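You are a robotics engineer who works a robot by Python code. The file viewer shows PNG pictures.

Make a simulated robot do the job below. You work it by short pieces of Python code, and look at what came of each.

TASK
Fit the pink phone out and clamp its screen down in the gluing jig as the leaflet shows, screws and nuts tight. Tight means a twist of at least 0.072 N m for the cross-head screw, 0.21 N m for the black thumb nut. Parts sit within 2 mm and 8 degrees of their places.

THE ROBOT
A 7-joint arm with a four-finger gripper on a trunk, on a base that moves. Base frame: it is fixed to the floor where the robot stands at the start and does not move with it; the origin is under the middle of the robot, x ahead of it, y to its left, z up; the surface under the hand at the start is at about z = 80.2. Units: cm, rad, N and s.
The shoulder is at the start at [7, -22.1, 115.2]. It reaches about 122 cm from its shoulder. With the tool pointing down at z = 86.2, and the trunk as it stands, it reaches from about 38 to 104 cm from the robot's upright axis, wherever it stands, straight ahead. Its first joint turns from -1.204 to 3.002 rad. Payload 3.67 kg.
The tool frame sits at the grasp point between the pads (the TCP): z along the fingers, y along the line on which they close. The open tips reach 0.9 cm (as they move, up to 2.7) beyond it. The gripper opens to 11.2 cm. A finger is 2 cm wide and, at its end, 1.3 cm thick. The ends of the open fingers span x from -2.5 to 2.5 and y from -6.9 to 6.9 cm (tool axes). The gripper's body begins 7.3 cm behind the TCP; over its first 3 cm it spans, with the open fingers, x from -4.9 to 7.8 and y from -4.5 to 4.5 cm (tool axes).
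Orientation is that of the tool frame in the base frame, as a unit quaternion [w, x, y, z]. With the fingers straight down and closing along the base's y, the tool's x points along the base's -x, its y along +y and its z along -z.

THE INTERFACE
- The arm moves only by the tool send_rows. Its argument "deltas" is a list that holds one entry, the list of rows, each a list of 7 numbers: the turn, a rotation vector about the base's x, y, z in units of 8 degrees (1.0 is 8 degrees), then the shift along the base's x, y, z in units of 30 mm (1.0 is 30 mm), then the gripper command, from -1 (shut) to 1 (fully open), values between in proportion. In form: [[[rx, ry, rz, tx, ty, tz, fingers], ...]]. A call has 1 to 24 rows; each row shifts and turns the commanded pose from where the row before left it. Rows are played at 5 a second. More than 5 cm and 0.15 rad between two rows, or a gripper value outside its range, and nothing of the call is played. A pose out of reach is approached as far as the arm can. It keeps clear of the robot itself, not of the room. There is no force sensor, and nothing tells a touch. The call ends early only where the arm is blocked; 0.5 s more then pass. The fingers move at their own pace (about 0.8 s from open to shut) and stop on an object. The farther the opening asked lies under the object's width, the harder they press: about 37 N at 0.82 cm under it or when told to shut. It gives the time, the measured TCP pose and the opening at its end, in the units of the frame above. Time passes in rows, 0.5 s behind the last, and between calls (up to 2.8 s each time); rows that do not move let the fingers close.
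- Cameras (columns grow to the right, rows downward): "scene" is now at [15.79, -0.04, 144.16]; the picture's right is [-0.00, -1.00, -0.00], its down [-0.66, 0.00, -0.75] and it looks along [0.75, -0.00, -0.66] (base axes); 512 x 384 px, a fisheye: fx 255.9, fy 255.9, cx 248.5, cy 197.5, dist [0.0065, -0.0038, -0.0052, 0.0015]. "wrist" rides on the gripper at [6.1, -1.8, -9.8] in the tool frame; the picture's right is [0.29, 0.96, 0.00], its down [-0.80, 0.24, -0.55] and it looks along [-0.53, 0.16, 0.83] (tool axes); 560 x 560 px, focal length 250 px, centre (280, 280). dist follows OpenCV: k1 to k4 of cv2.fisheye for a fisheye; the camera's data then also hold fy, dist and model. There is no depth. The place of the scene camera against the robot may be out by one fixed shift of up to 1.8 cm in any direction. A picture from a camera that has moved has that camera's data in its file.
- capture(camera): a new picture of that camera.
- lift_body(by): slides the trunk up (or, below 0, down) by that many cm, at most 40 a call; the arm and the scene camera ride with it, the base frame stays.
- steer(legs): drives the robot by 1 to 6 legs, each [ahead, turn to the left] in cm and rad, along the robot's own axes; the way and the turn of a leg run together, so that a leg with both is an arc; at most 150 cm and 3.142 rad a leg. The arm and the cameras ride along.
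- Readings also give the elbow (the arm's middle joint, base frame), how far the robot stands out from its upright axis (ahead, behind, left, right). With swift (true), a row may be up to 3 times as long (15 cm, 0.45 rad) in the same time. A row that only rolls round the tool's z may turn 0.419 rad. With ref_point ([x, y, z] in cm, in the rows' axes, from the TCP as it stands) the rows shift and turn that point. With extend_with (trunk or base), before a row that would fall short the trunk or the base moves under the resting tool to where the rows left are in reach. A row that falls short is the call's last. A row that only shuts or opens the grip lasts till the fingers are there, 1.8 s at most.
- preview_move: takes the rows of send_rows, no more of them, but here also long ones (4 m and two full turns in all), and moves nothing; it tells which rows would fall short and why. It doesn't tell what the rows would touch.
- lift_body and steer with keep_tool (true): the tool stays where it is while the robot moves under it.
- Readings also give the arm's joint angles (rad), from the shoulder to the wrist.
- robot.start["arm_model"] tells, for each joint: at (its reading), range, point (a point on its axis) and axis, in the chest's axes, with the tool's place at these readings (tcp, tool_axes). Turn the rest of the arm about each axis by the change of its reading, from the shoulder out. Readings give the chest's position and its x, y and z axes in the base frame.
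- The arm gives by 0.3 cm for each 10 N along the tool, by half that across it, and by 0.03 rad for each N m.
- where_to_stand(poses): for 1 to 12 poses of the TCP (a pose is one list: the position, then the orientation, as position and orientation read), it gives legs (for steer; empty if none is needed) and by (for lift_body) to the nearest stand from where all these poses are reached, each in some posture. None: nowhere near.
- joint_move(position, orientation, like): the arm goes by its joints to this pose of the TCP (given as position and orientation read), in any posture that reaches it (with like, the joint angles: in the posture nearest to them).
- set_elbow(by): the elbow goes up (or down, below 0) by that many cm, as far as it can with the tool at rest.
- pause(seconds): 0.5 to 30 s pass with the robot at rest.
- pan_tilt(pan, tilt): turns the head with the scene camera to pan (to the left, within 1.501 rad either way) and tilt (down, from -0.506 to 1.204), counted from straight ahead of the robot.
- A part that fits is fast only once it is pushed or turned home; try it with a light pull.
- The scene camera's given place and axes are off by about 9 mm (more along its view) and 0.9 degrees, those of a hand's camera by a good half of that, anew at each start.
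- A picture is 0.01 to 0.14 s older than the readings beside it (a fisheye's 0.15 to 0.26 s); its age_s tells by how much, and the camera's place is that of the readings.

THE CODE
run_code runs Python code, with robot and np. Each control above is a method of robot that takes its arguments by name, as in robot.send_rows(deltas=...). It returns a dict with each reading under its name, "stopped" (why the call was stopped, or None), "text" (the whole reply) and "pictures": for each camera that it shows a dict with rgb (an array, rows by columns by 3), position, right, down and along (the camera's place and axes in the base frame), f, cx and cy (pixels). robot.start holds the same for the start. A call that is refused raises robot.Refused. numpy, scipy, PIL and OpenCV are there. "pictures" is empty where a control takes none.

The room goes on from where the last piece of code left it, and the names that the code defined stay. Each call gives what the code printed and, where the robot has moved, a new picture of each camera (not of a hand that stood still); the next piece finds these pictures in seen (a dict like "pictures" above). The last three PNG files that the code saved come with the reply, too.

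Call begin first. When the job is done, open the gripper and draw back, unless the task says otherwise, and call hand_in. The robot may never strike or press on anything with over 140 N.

Request:
begin()

```text
The code runs in /workdir/runs/start0.
clock: 0.0
position: [52.12, 13.39, 105.78]
orientation: [0.0, -0.001, 1.0, -0.001]
grip_width: 11.21
joint angles: [2.264, 0.225, 1.166, 2.035, 2.131, 1.122, -1.604]
elbow: [47.5, -30.77, 146.89]
trunk travel left (down, up): [-60.0, 24.0]
robot x, y, heading: [-0.13, -0.02, -0.001]
stands out: [58.8, 28.0, 30.0, 39.1]
chest position: [-0.1, -0.08, 115.16]
chest axes: [[1.0, 0.0, -0.0002], [0.0, 1.0, 0.0002], [0.0002, -0.0002, 1.0]]
head pan, tilt: [-0.002, 0.716]
at 0 s; pictures: scene, wrist
```

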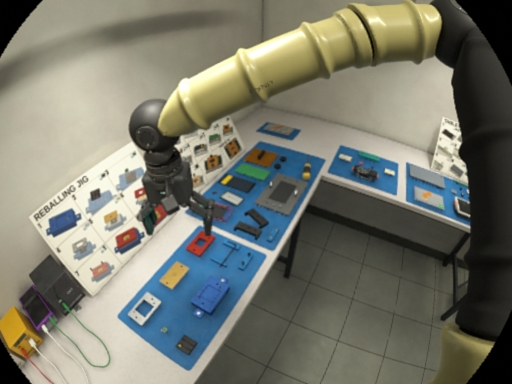

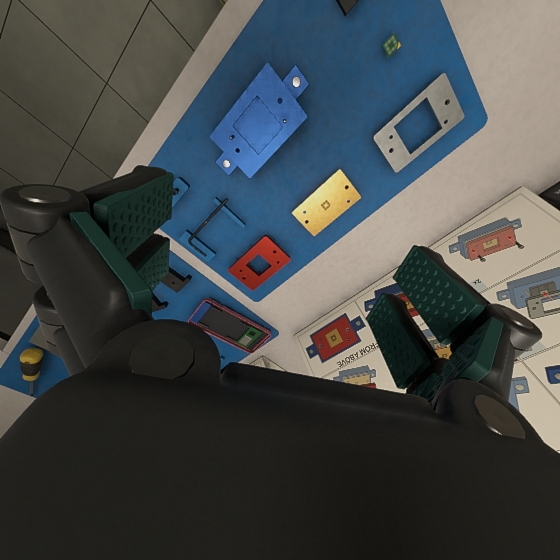

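```python
import pprint
s=robot.start
for k,v in s.items():
    if k=='pictures':
        for c,p in v.items():
            print(c,{a:(b if a!='rgb' else b.shape) for a,b in p.items()})
    else: print(k,v)
from PIL import Image
im=Image.fromarray(s['pictures']['scene']['rgb'])
im.crop((150,100,400,290)).resize((1250,950),Image.LANCZOS).save('a.png')
print([m for m in dir(robot) if not m.startswith('_')])
```

```text
stopped None
text clock: 0.0
position: [52.12, 13.39, 105.78]
orientation: [0.0, -0.001, 1.0, -0.001]
grip_width: 11.21
joint angles: [2.264, 0.225, 1.166, 2.035, 2.131, 1.122, -1.604]
elbow: [47.5, -30.77, 146.89]
trunk travel left (down, up): [-60.0, 24.0]
robot x, y, heading: [-0.13, -0.02, -0.001]
stands out: [58.8, 28.0, 30.0, 39.1]
chest position: [-0.1, -0.08, 115.16]
chest axes: [[1.0, 0.0, -0.0002], [0.0, 1.0, 0.0002], [0.0002, -0.0002, 1.0]]
head pan, tilt: [-0.002, 0.716]
clock 0.0
position [52.12, 13.39, 105.78]
orientation [0.0, -0.001, 1.0, -0.001]
grip_width 11.21
joint angles [2.264, 0.225, 1.166, 2.035, 2.131, 1.122, -1.604]
elbow [47.5, -30.77, 146.89]
trunk travel left (down, up) [-60.0, 24.0]
robot x, y, heading [-0.13, -0.02, -0.001]
stands out [58.8, 28.0, 30.0, 39.1]
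chest position [-0.1, -0.08, 115.16]
chest axes [[1.0, 0.0, -0.0002], [0.0, 1.0, 0.0002], [0.0002, -0.0002, 1.0]]
head pan, tilt [-0.002, 0.716]
scene {'position': array([ 1.5790e+01, -4.0000e-02,  1.4416e+02]), 'right': array([-9.e-04, -1.e+00, -2.e-04]), 'down': array([-6.559e-01,  7.000e-04, -7.548e-01]), 'along': array([ 7.548e-01, -6.000e-04, -6.559e-01]), 'f': 255.9, 'cx': 248.5, 'cy': 197.5, 'fy': 255.9, 'dist': array([ 0.0065, -0.0038, -0.0052,  0.0015]), 'model': 'fisheye', 'age_s': 0.209, 'rgb': (384, 512, 3)}
wrist {'position': array([ 45.95,  11.53, 115.56]), 'right': array([-2.883e-01,  9.576e-01,  3.000e-04]), 'down': array([0.7968, 0.2398, 0.5546]), 'along': array([ 0.531 ,  0.1601, -0.8321]), 'f': 249.8, 'cx': 280.0, 'cy': 280.0, 'age_s': 0.048, 'rgb': (560, 560, 3)}
arm_model {'at': [2.26317, 0.22585, 1.16501, 2.03575, 2.13087, 1.1226, -1.60466], 'range': [[-1.15192, 2.96706], [-0.40143, 2.56563], [-2.56563, 2.56563], [0.03491, 2.51327], [-2.86234, 2.86234], [-2.00713, 2.00713], [-3.00197, 3.00197]], 'point': [[6.98, -13.59, 0.01], [6.98, -22.13, 0.01], [18.68, -25.62, 9.72], [47.48, -30.49, 31.75], [51.07, -15.92, 26.84], [52.07, 13.48, 12.7], [52.07, 13.48, 7.2]], 'axis': [[0.0, -1.0, 0.0002], [0.6386, -0.0002, -0.7696], [0.75, -0.2238, 0.6224], [-0.5187, 0.3848, 0.7635], [0.0305, 0.9008, -0.4333], [-0.9994, 0.0338, -0.0001], [0.0001, 0.0, -1.0]], 'slides': [False, False, False, False, False, False, False], 'tcp': [52.07, 13.48, -9.45], 'tool_axes': [[-1.0, -0.0001, -0.0001], [-0.0001, 1.0, 0.0], [0.0001, 0.0, -1.0]]}
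['Refused', 'start']
at 0 s; pictures: a.png
```

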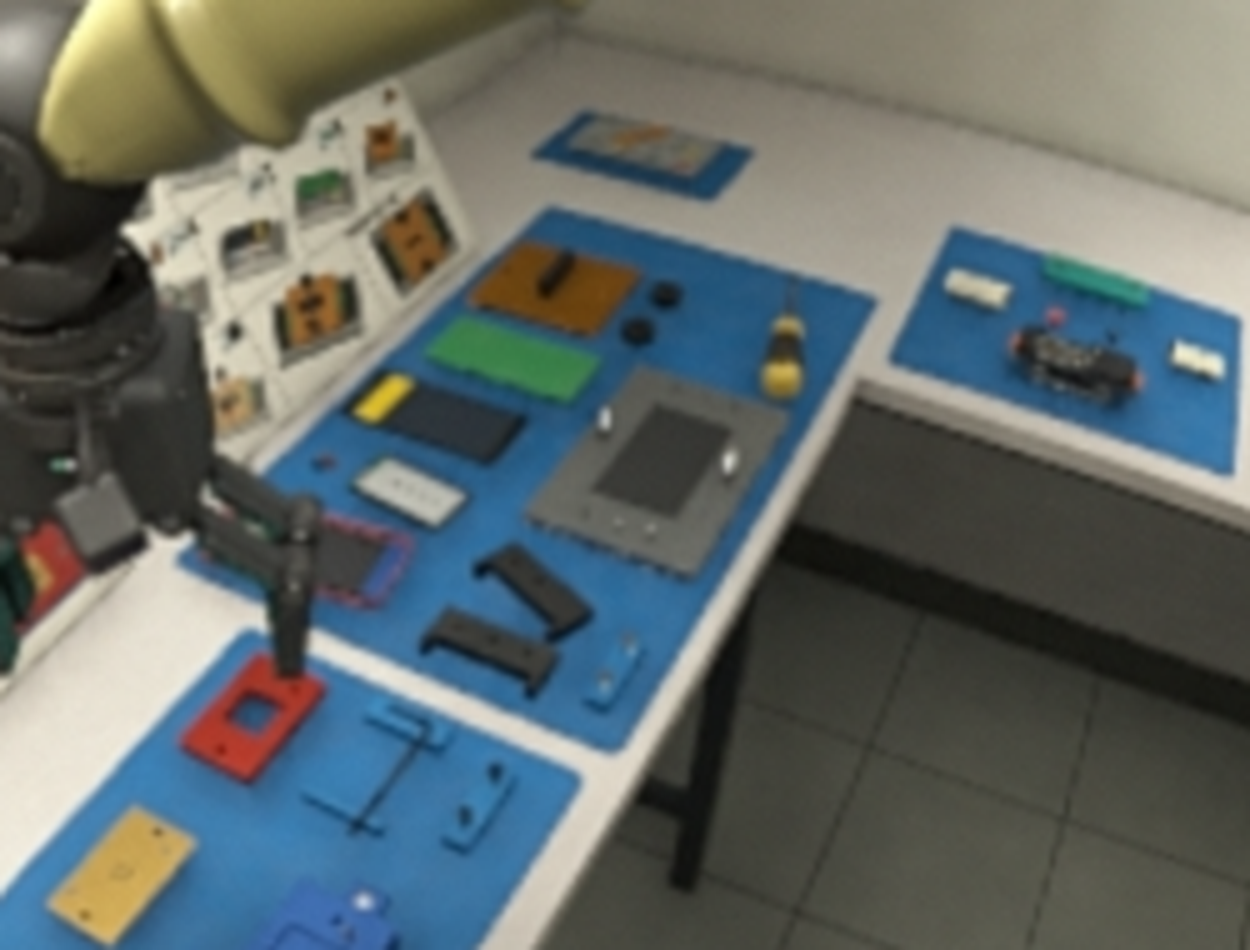

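```python
src='''
import numpy as np, cv2
from PIL import Image, ImageDraw
from scipy.spatial.transform import Rotation as Rot
def camR(p): return np.array([p['right'],p['down'],p['along']],float)
def proj(p,P):
    P=np.asarray(P,float); sh=P.shape[:-1]
    c=(P.reshape(-1,3)-np.asarray(p['position']))@camR(p).T
    if p.get('model')=='fisheye':
        r=np.hypot(c[:,0],c[:,1]); th=np.arctan2(r,c[:,2]); k=p['dist']
        td=th*(1+k[0]*th**2+k[1]*th**4+k[2]*th**6+k[3]*th**8)
        s=td/np.maximum(r,1e-9)
        uv=np.stack([p['cx']+p['f']*c[:,0]*s,p['cy']+p['fy']*c[:,1]*s],1)
    else:
        z=np.where(c[:,2]>1e-6,c[:,2],1e-6)
        uv=np.stack([p['cx']+p['f']*c[:,0]/z,p['cy']+p['f']*c[:,1]/z],1)
    return uv.reshape(sh+(2,))
def ray(p,uv):
    u,v=uv
    x=(u-p['cx'])/p['f']; y=(v-p['cy'])/p.get('fy',p['f'])
    if p.get('model')=='fisheye':
        td=np.hypot(x,y); th=td; k=p['dist']
        for _ in range(20):
            th=td/(1+k[0]*th**2+k[1]*th**4+k[2]*th**6+k[3]*th**8)
        s=np.sin(th)/max(td,1e-9); d=np.array([x*s,y*s,np.cos(th)])
    else: d=np.array([x,y,1.])
    d=camR(p).T@d
    return d/np.linalg.norm(d)
def onz(p,uv,z):
    d=ray(p,uv); o=np.asarray(p['position'],float)
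    return o+d*(z-o[2])/d[2]
'''
open('h1.py','w').write(src); exec(src)
P0=robot.start['pictures']
def ortho(p,xr,yr,z,res):
    # picture: up=+x, left=+y
    xs=np.arange(xr[1],xr[0],-res); ys=np.arange(yr[1],yr[0],-res)
    X,Y=np.meshgrid(xs,ys,indexing='ij')
    uv=proj(p,np.stack([X,Y,np.full_like(X,z)],-1)).astype(np.float32)
    return cv2.remap(p['rgb'],uv[...,0]-0.5,uv[...,1]-0.5,cv2.INTER_CUBIC)
o=ortho(P0['scene'],(0,200),(-120,80),80.2,0.2)
im=Image.fromarray(o); d=ImageDraw.Draw(im)
for x in range(0,201,20):
    d.line([(0,(200-x)/.2),(1000,(200-x)/.2)],fill=(255,0,0)); d.text((2,(200-x)/.2),str(x),fill=(255,255,0))
for y in range(-120,81,20):
    d.line([((80-y)/.2,0),((80-y)/.2,1000)],fill=(255,0,0)); d.text(((80-y)/.2,2),str(y),fill=(255,255,0))
im.save('a.png')
for uv in [(196,383),(322,177),(272,250),(325,160),(260,141),(186,213)]:
    print(uv,onz(P0['scene'],uv,80.2).round(1))
```

```text
(196, 383) [23.7 12.2 80.2]
(322, 177) [102.9 -32.   80.2]
(272, 250) [64.4 -7.4 80.2]
(325, 160) [116.8 -36.8  80.2]
(260, 141) [134.4  -6.1  80.2]
(186, 213) [80.8 22.6 80.2]
at 0 s; pictures: a.png
```

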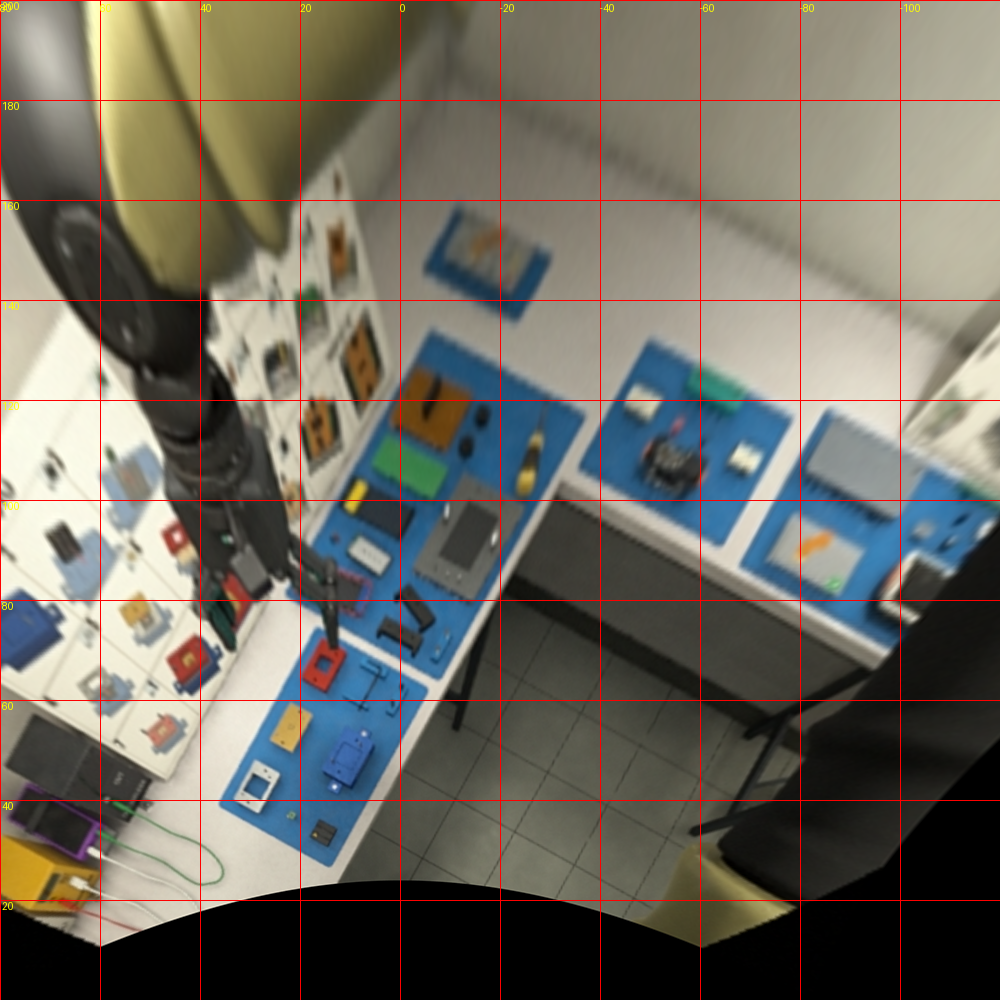

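```python
ims=[]
LOOK=[]
for pan,tilt in [(-0.6,1.1),(-1.4,0.8),(0.6,1.1),(-0.5,0.5)]:
    r=robot.pan_tilt(pan=pan,tilt=tilt)
    c=robot.capture(camera='scene')
    p=c['pictures']['scene']; LOOK.append(p)
    ims.append(p['rgb'])
print(c['text'])
Image.fromarray(np.vstack([np.hstack(ims[:2]),np.hstack(ims[2:])])).resize((1536,1152),Image.LANCZOS).save('a.png')
print(onz(P0['scene'],(287,277),0))
```

```text
taken
[102.69412532 -25.1837816    0.        ]
at 7 s; pictures: scene, wrist, a.png
```

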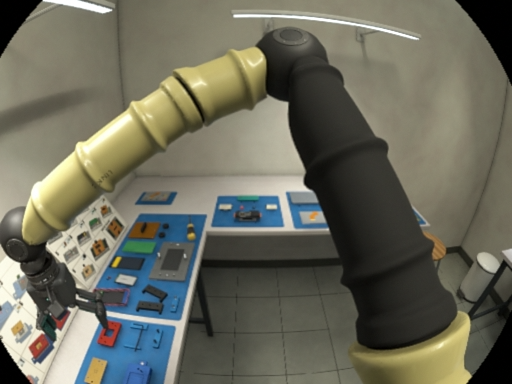

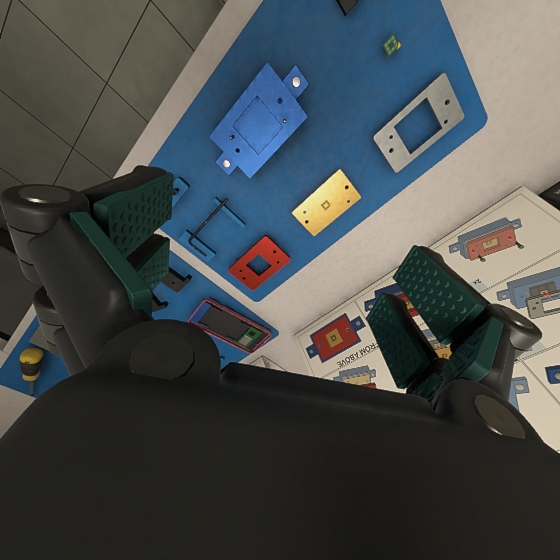

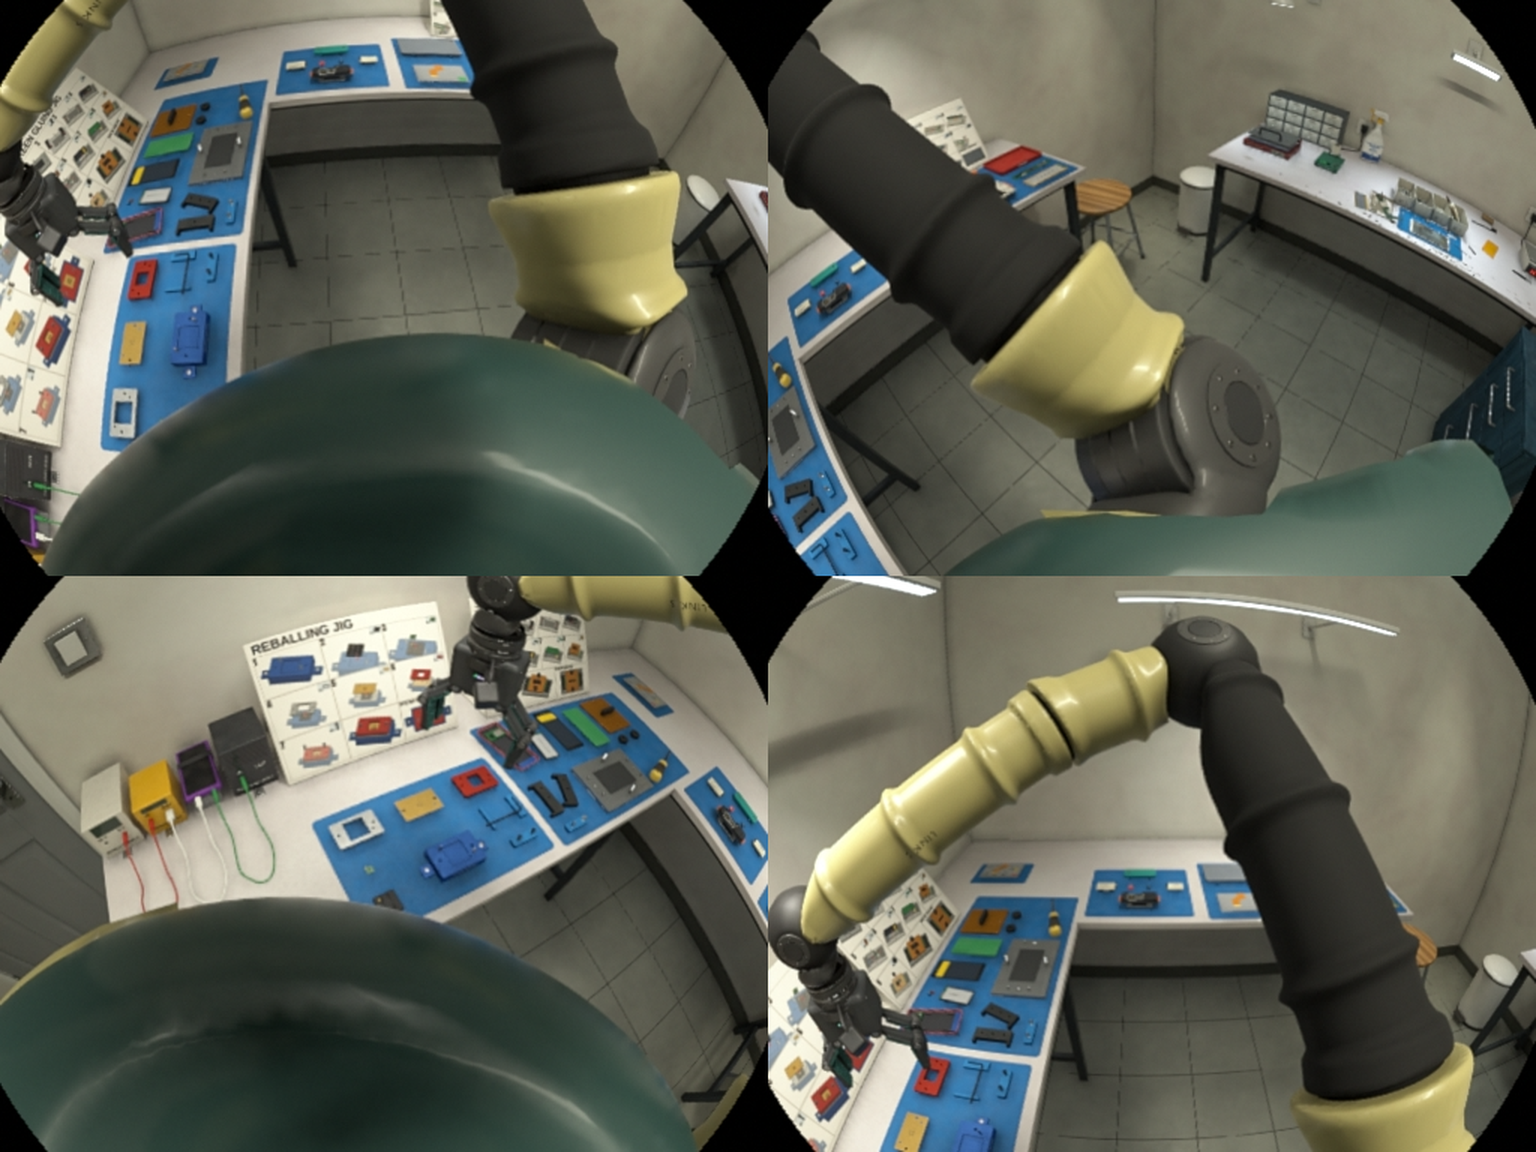

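```python
robot.pan_tilt(pan=0,tilt=0.75)
r=robot.steer(legs=[[0,np.radians(-50)],[68,0],[0,np.radians(110.8)]])
print(r['text'])
```

```text
clock: 18.9
position: [58.2, 0.37, 105.85]
orientation: [0.0, -0.507, 0.862, 0.0]
grip_width: 11.21
joint angles: [2.262, 0.227, 1.166, 2.035, 2.131, 1.124, -1.606]
elbow: [94.27, -24.91, 146.95]
trunk travel left (down, up): [-60.0, 24.0]
robot x, y, heading: [44.28, -51.77, 1.061]
stands out: [58.8, 28.0, 30.0, 39.2]
chest position: [44.73, -51.84, 115.2]
chest axes: [[0.4844, 0.8748, -0.0001], [-0.8748, 0.4844, 0.0004], [0.0004, -0.0001, 1.0]]
head pan, tilt: [0.0, 0.752]
at 19 s; pictures: scene, wrist
```

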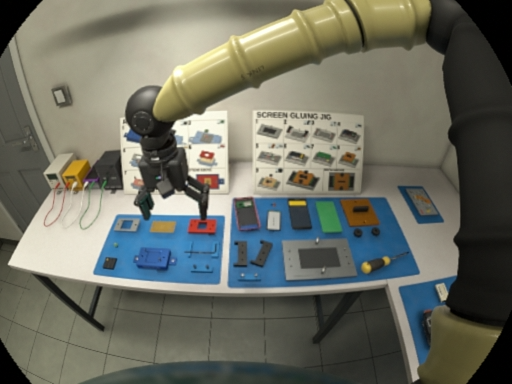

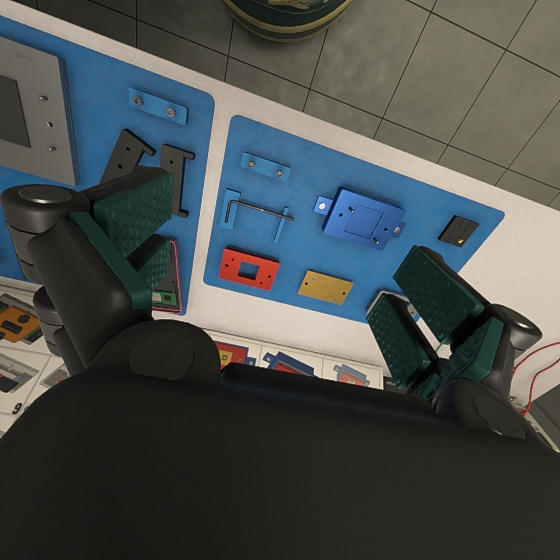

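```python
src2='''
PSI=np.radians(60.8)
RW=Rot.from_euler('z',PSI).as_matrix()   # work->base
def q2R(q): return Rot.from_quat([q[1],q[2],q[3],q[0]]).as_matrix()
def R2q(R):
    q=Rot.from_matrix(R).as_quat(); return [float(q[3]),float(q[0]),float(q[1]),float(q[2])]
def Rz(d): return Rot.from_euler('z',d,degrees=True).as_matrix()
def Ry(d): return Rot.from_euler('y',d,degrees=True).as_matrix()
def Rx(d): return Rot.from_euler('x',d,degrees=True).as_matrix()
DOWN=np.diag([-1.,1,-1])
def Rd(yaw=0,pitch=0,roll=0): return Rz(yaw)@Ry(-pitch)@Rx(roll)@DOWN   # pitch>0: fingers swing to the side away from the camera
def wpic(p):
    q=dict(p)
    for k in ('position','right','down','along'): q[k]=RW.T@np.asarray(p[k],float)
    return q
class St: pass
def upd(r):
    S.r=r
    S.p=RW.T@np.array(r['position'],float); S.R=RW.T@q2R(r['orientation']); S.w=r['grip_width']; S.q=np.array(r['joint angles'])
    if r.get('stopped'): print('STOPPED:',r['stopped'])
    return r
def ypr(R):
    e=Rot.from_matrix(R@DOWN).as_euler('ZYX',degrees=True); return np.array([e[0],-e[1],e[2]])
def show():
    print('t',S.r['clock'],'p',S.p.round(2),'ypr',ypr(S.R).round(2),'w',S.w,'q',S.q.round(2))
def cap(c='wrist'):
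    p=wpic(robot.capture(camera=c)['pictures'][c]); p['tp']=S.p.copy(); p['tR']=S.R.copy(); p['w']=S.w
    return p
def g_of(w): return float(np.clip(w/11.2*2-1,-1,1))
def mkrows(p0,R0,p1,R1,g,step=2.0,astep=6.0,n=None):
    dp=RW@(np.asarray(p1,float)-p0); rv=RW@Rot.from_matrix(R1@R0.T).as_rotvec(degrees=True)
    if n is None: n=max(1,int(np.ceil(np.linalg.norm(dp)/step-1e-6)),int(np.ceil(np.linalg.norm(rv)/astep-1e-6)))
    return [[*map(float,rv/8/n),*map(float,dp/3/n),float(g)] for _ in range(n)]
def play(rows,**kw):
    for i in range(0,len(rows),24):
        r=upd(robot.send_rows(deltas=[rows[i:i+24]],**kw))
        if r.get('stopped'): break
    return r
'''
open('h2.py','w').write(src2); exec(src2)
S=St(); upd(r); S.g=1.0; show()
ps=wpic(seen['scene'])
print(RW.T@np.array([44.28,-51.77,0]))
for n,uv in dict(lfl=(253,195),lfr=(361,193),matBL=(233,198),matBR=(385,198),matFL=(228,287),matFR=(419,273),jig=(319,259),phone=(246,214),edgeL=(100,281),edgeR=(380,287)).items(): print(n,onz(ps,uv,80.2).round(1))
Image.fromarray(ps['rgb']).crop((220,100,430,300)).resize((1260,1200),Image.LANCZOS).save('a.png')
```

```text
t 18.9 p [ 28.72 -50.62 105.85] ypr [ 0.13 -0.    0.  ] w 11.21 q [ 2.26  0.23  1.17  2.04  2.13  1.12 -1.61]
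[-23.58875023 -63.90948414   0.        ]
lfl [ 61.5 -65.6  80.2]
lfr [  62.9 -108.6   80.2]
matBL [ 59.9 -58.3  80.2]
matBR [  60.  -118.7   80.2]
matFL [ 24.3 -58.5  80.2]
matFR [  24.8 -118.7   80.2]
jig [ 33.2 -85.2  80.2]
phone [ 51.9 -63.1  80.2]
edgeL [ 22.9 -19.   80.2]
edgeR [  21.9 -102.5   80.2]
at 19 s; pictures: a.png
```

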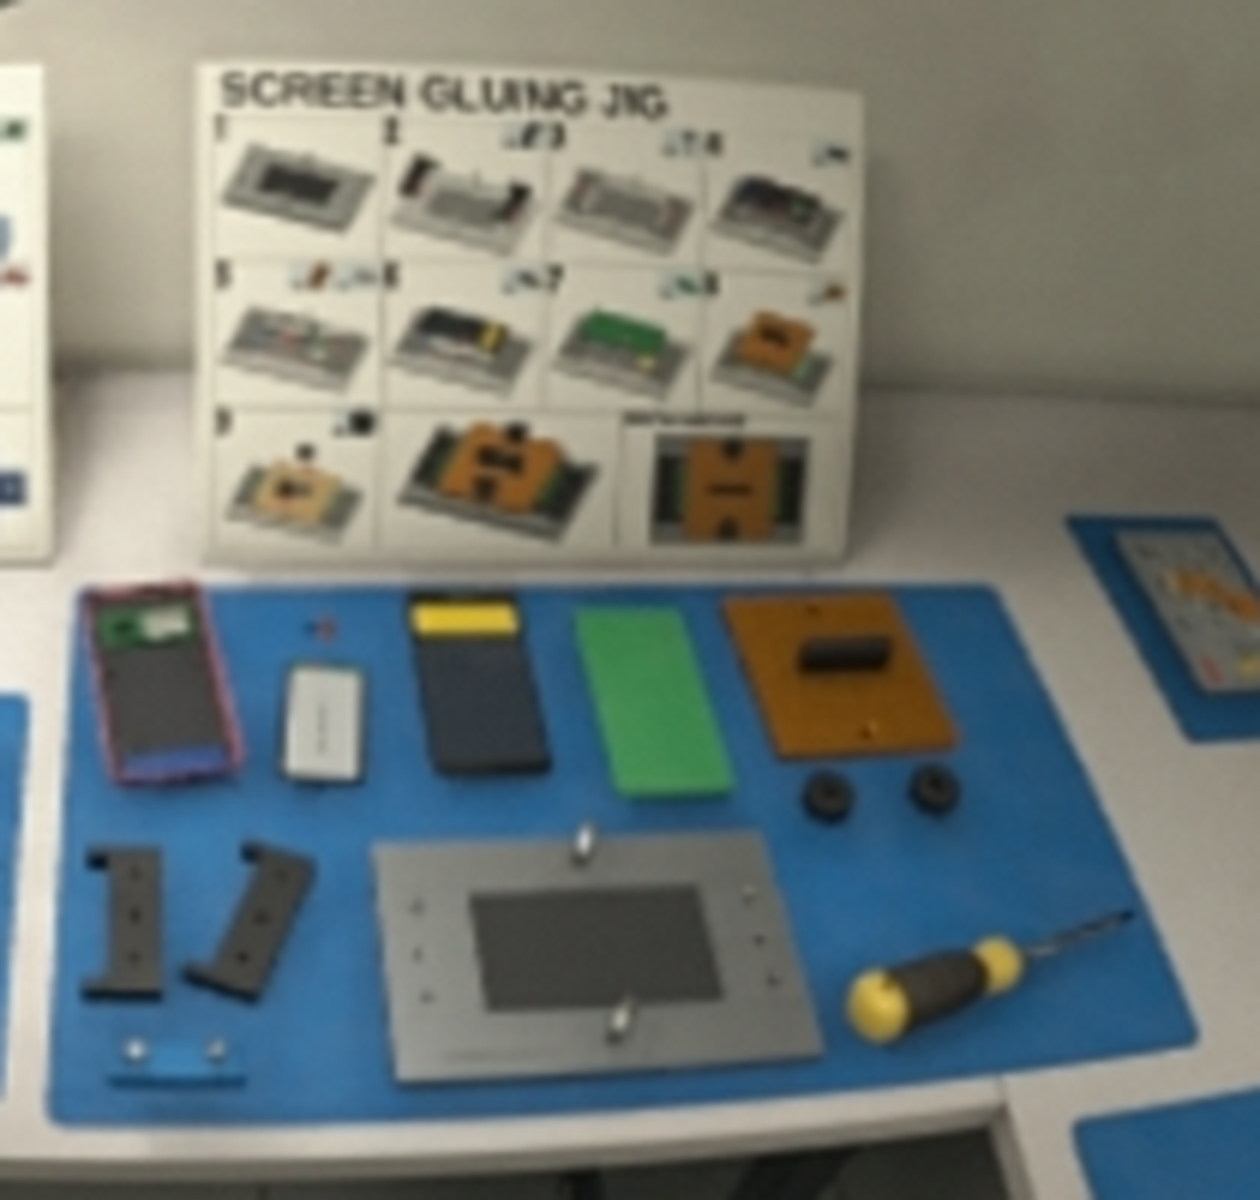

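```python
src3='''
def move(p=None,R=None,g=None,step=2.5,astep=7.0,n=None,pv=True,v=True):
    p=S.p if p is None else np.asarray(p,float); R=S.R if R is None else R
    if g is not None: S.g=g
    rows=mkrows(S.p,S.R,p,R,S.g,step,astep,n)
    play(rows)
    if v: show()
def prev(p,R):
    rows=mkrows(S.p,S.R,p,R,S.g,n=12)
    return robot.preview_move(deltas=[rows])['text']
def save(p,name='a.png',box=None,sc=2,rot=True,gam=1.0):
    a=p['rgb'] if isinstance(p,dict) else p
    if gam!=1: a=(255*(a/255.)**gam).astype(np.uint8)
    im=Image.fromarray(a)
    if box: im=im.crop(box)
    im=im.resize((int(im.width*sc),int(im.height*sc)),Image.BICUBIC)
    if rot: im=im.rotate(180)
    im.save(name)
'''
open('h3.py','w').write(src3); exec(src3)
print(prev([48,-87,106],Rd(0,60)))
```

```text
every row is in reach
at 19 s; pictures: scene, wrist
```

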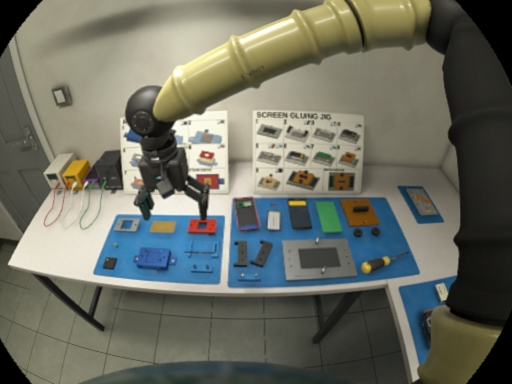

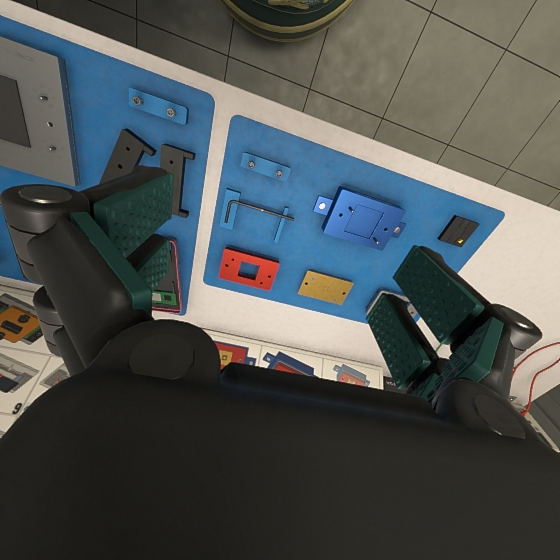

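```python
move([48,-87,106],Rd(0,60))
p=cap(); L=[p]; save(p)
```

```text
t 22.9 p [ 47.9  -86.88 106.08] ypr [ 0.15 59.72 -0.23] w 11.21 q [ 2.43  0.87  0.62  2.36  0.56  1.   -1.27]
at 23 s; pictures: scene, wrist, a.png
```

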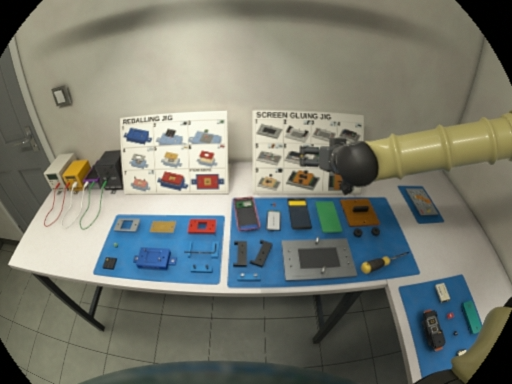

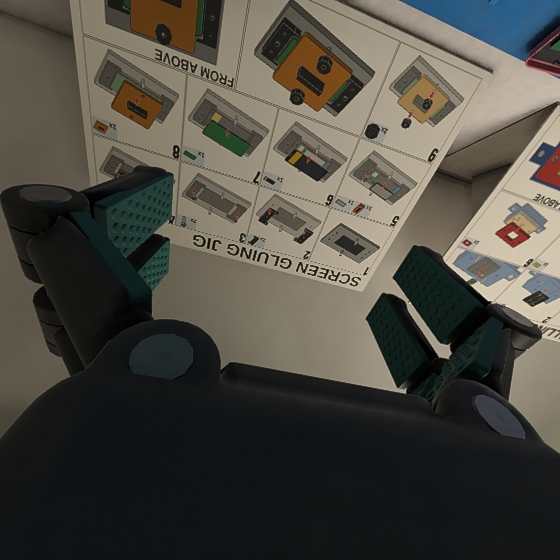

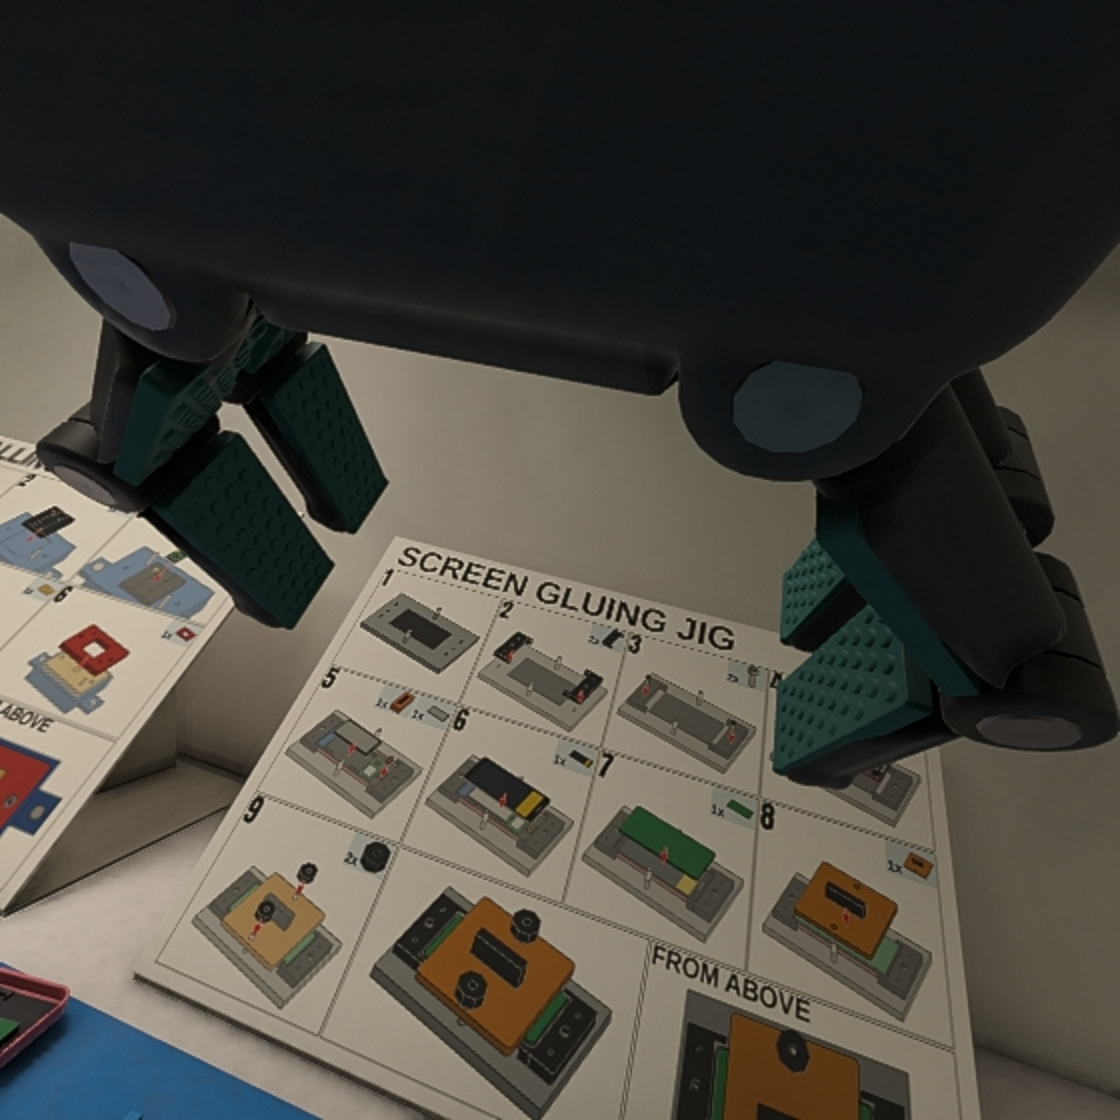

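```python
def tri(obs):
    A=np.zeros((3,3));b=np.zeros(3)
    for p,uv in obs:
        d=ray(p,uv);M=np.eye(3)-np.outer(d,d);A+=M;b+=M@p['position']
    X=np.linalg.solve(A,b)
    return X,[np.round(proj(p,X)-uv,1).tolist() for p,uv in obs]
ps=wpic(seen['scene'])
print(tri([(ps,(253,110.5)),(p,(362,291.5))]))
print(tri([(ps,(253,193)),(p,(492.5,73))]))
```

```text
(array([ 79.97794597, -65.71893207, 105.61756747]), [[0.4, -0.5], [1.0, -0.6]])
(array([ 64.00266162, -65.80115709,  77.80045328]), [[0.3, 2.2], [-5.5, 9.2]])
at 23 s; pictures: none, as the robot has not moved
```

```python
print(onz(p,(492.5,73),80.6))
A0=np.array([62.3,-65.7,80.6]); A1=np.array([80,-65.7,105.6])
es=(A1-A0)/np.linalg.norm(A1-A0); en=np.array([-es[2],0,es[0]]); ey=np.array([0,-1.,0])
print(es,en,np.linalg.norm(A1-A0))
def rect(p,a0,a1,s0,s1,res=0.012):
    aa=np.arange(a0,a1,res); ss=np.arange(s1,s0,-res)
    Sg,Ag=np.meshgrid(ss,aa,indexing='ij')
    P=A0+Sg[...,None]*es+Ag[...,None]*ey
    uv=proj(p,P).astype(np.float32)
    return cv2.remap(p['rgb'],uv[...,0]-0.5,uv[...,1]-0.5,cv2.INTER_CUBIC)
save(rect(p,-2,46,-2,33,0.04),sc=1,rot=False,gam=0.7)
```

```text
[ 60.16593358 -68.63891748  80.6       ]
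[0.57783617 0.         0.81615278] [-0.81615278  0.          0.57783617] 30.63151971417677
at 23 s; pictures: a.png
```

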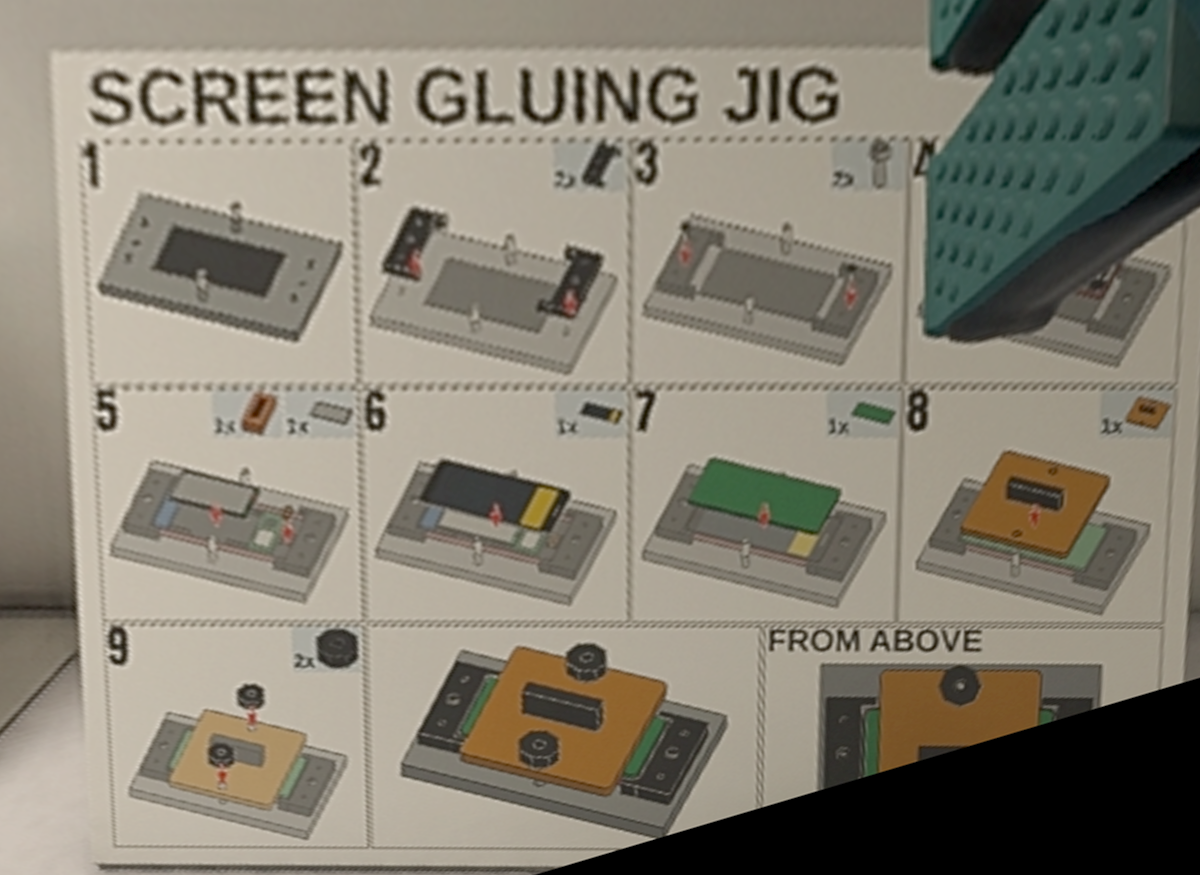

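```python
A0=np.array([63.3,-65.7,80.4]); es=(A1-A0)/np.linalg.norm(A1-A0); en=np.array([-es[2],0,es[0]])
Rl=Rd(0,56)
LC={}
def leafpose(a,s,d=4.5): return A0+(s+4.5)*es+(a-1.0)*ey+d*en
for s_,cols in [(22,[6.5,17.7,28.7,39.5]),(12.5,[39.5,28.7,17.7,6.5])]:
    for a in cols:
        move(leafpose(a,s_),Rl,v=False); robot.pause(seconds=0.5)
        LC[(a,s_)]=cap()
show()
t=[rect(LC[(a,22)],a-6.5,a+6.5,16.5,28.5,0.018) for a in [6.5,17.7,28.7,39.5]]
save(np.vstack([np.hstack(t[:2]),np.hstack(t[2:])]),'a.png',sc=1,rot=False,gam=0.7)
t=[rect(LC[(a,12.5)],a-6.5,a+6.5,7,19,0.018) for a in [6.5,17.7,28.7,39.5]]
save(np.vstack([np.hstack(t[:2]),np.hstack(t[2:])]),'b.png',sc=1,rot=False,gam=0.7)
```

```text
t 41.3 p [ 68.96 -71.1   97.  ] ypr [-4.400e-01  5.632e+01 -3.000e-02] w 11.21 q [ 2.01  0.44  0.85  1.78  0.69  0.9  -1.28]
at 42 s; pictures: scene, wrist, a.png, b.png
```

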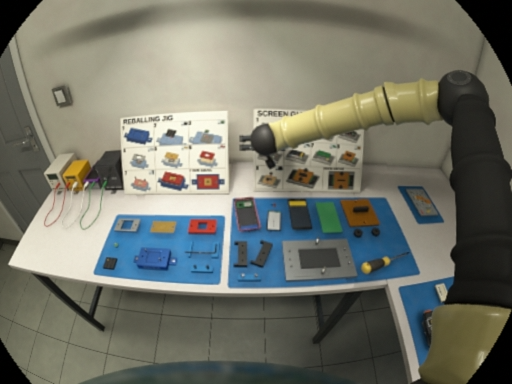

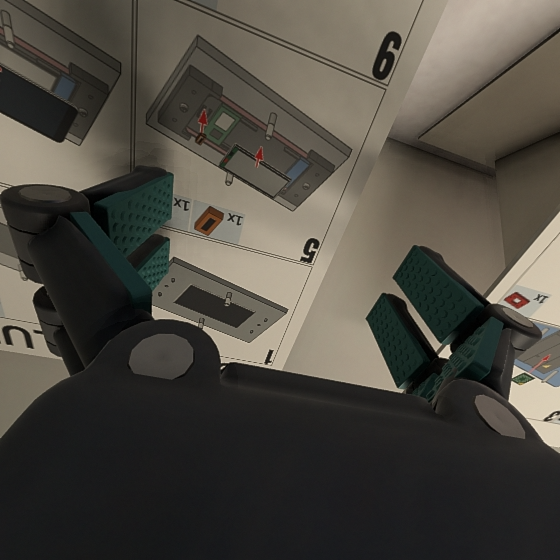

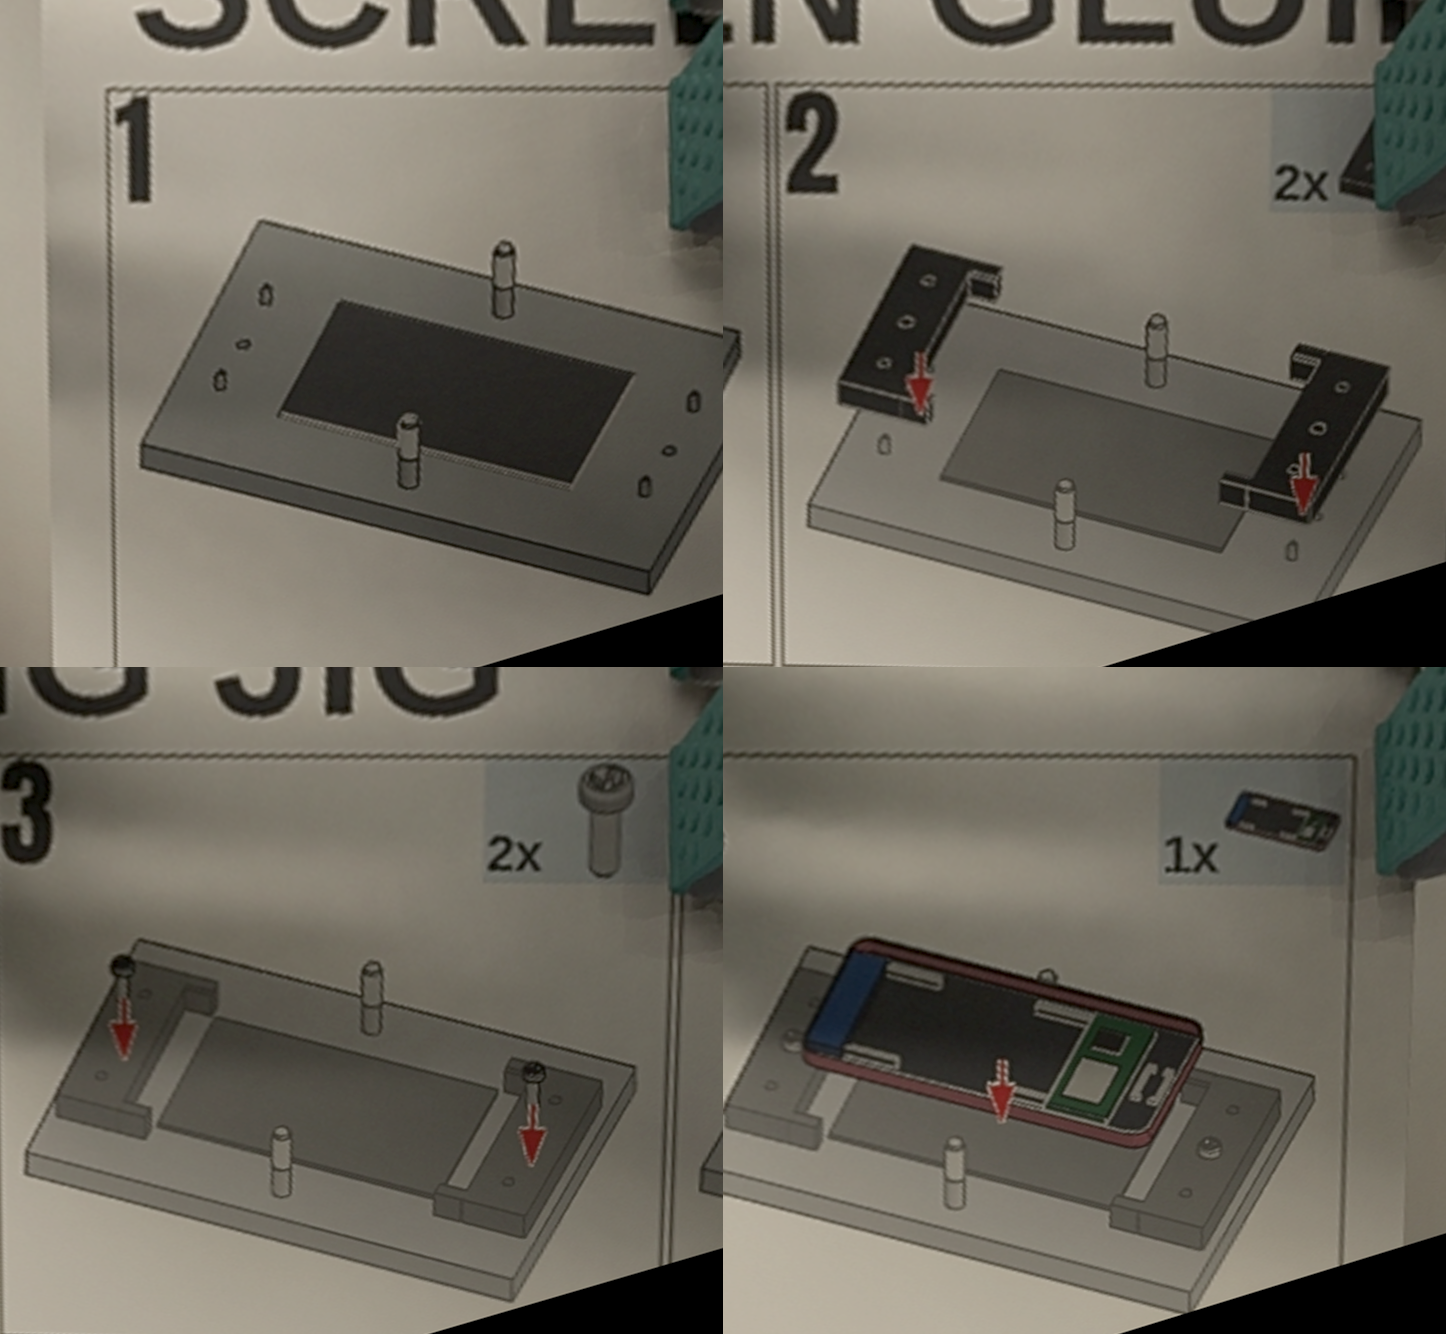

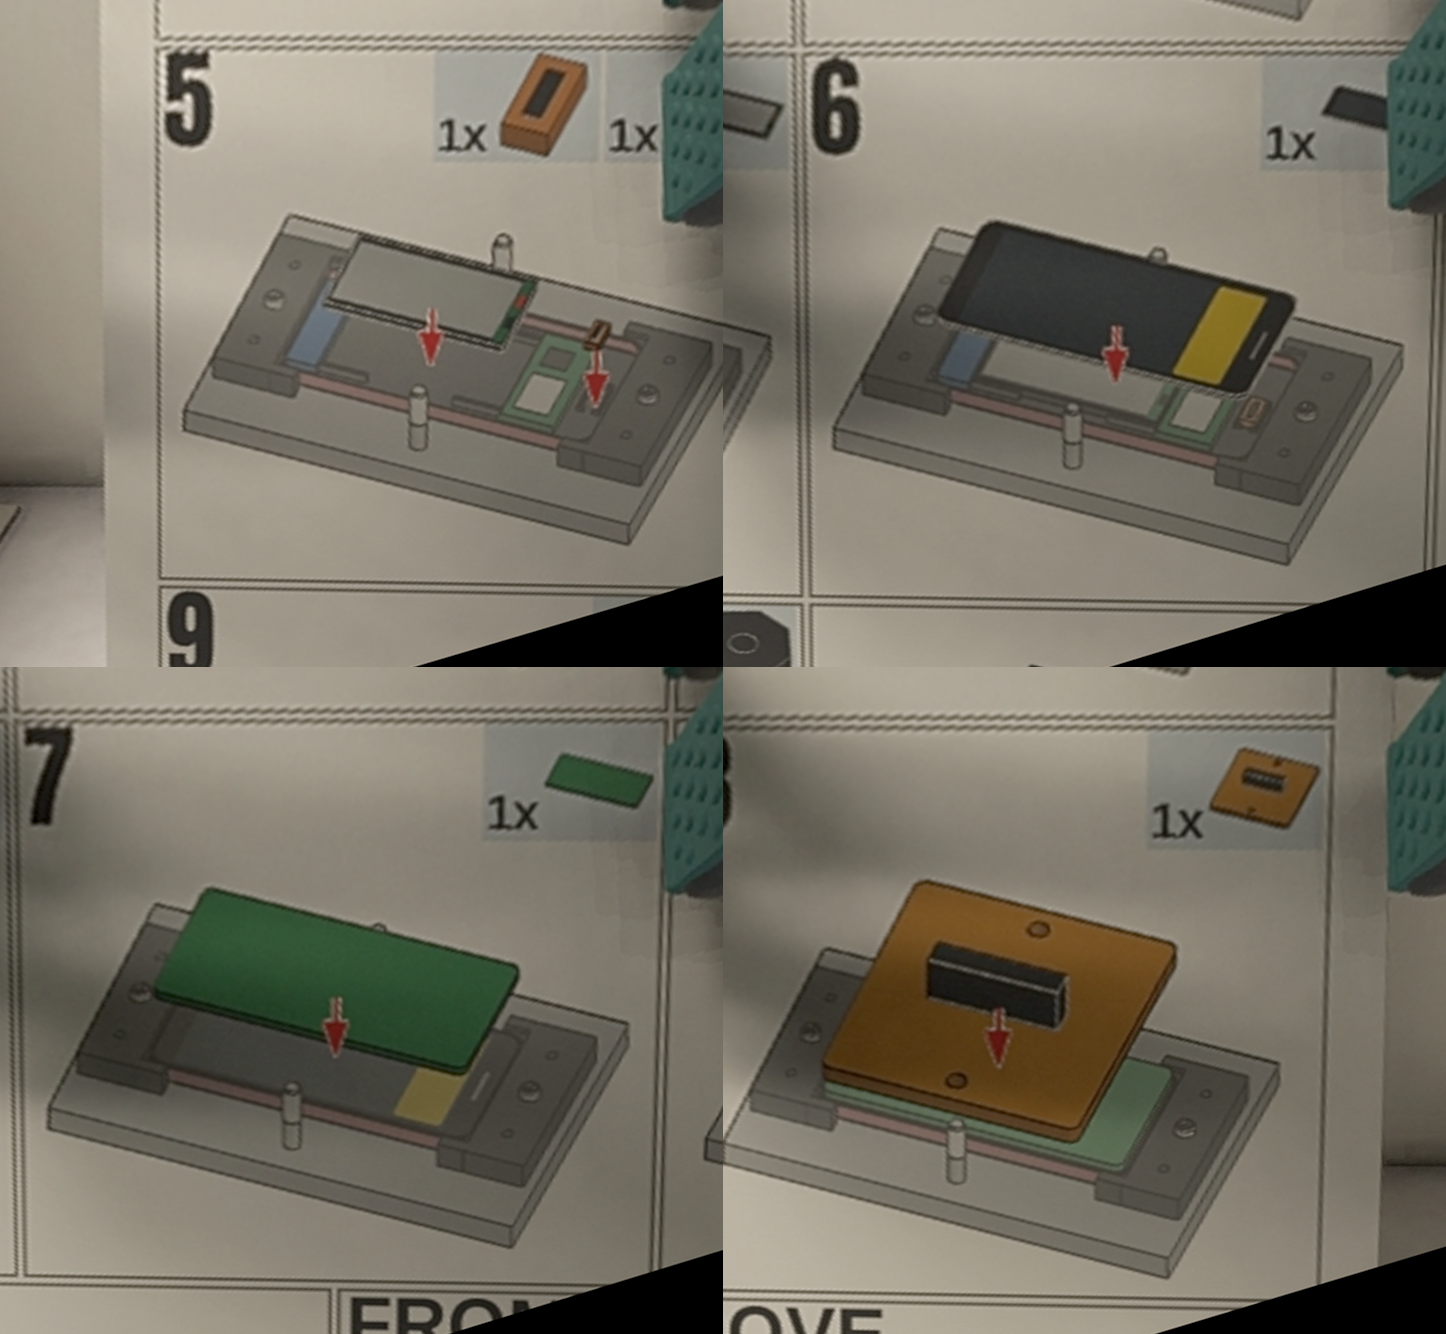

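```python
Rl=Rd(0,50)
for a in [6.5,19,35]:
    move(leafpose(a,4.5,6),Rl,v=False); robot.pause(seconds=0.5)
    LC[(a,3.5)]=cap()
show()
t=[rect(LC[(a,3.5)],a-9,a+9,-2.5,9.5,0.018) for a in [6.5,19,35]]
save(np.hstack(t[:2]),'a.png',sc=1,rot=False,gam=0.7)
save(t[2],'b.png',sc=1.3,rot=False,gam=0.7)
```

```text
t 48.1 p [ 63.26 -99.52  91.38] ypr [ 0.11 50.16  0.33] w 11.21 q [ 2.13  0.89  0.6   1.89  0.62  0.61 -1.51]
at 49 s; pictures: scene, wrist, b.png
```

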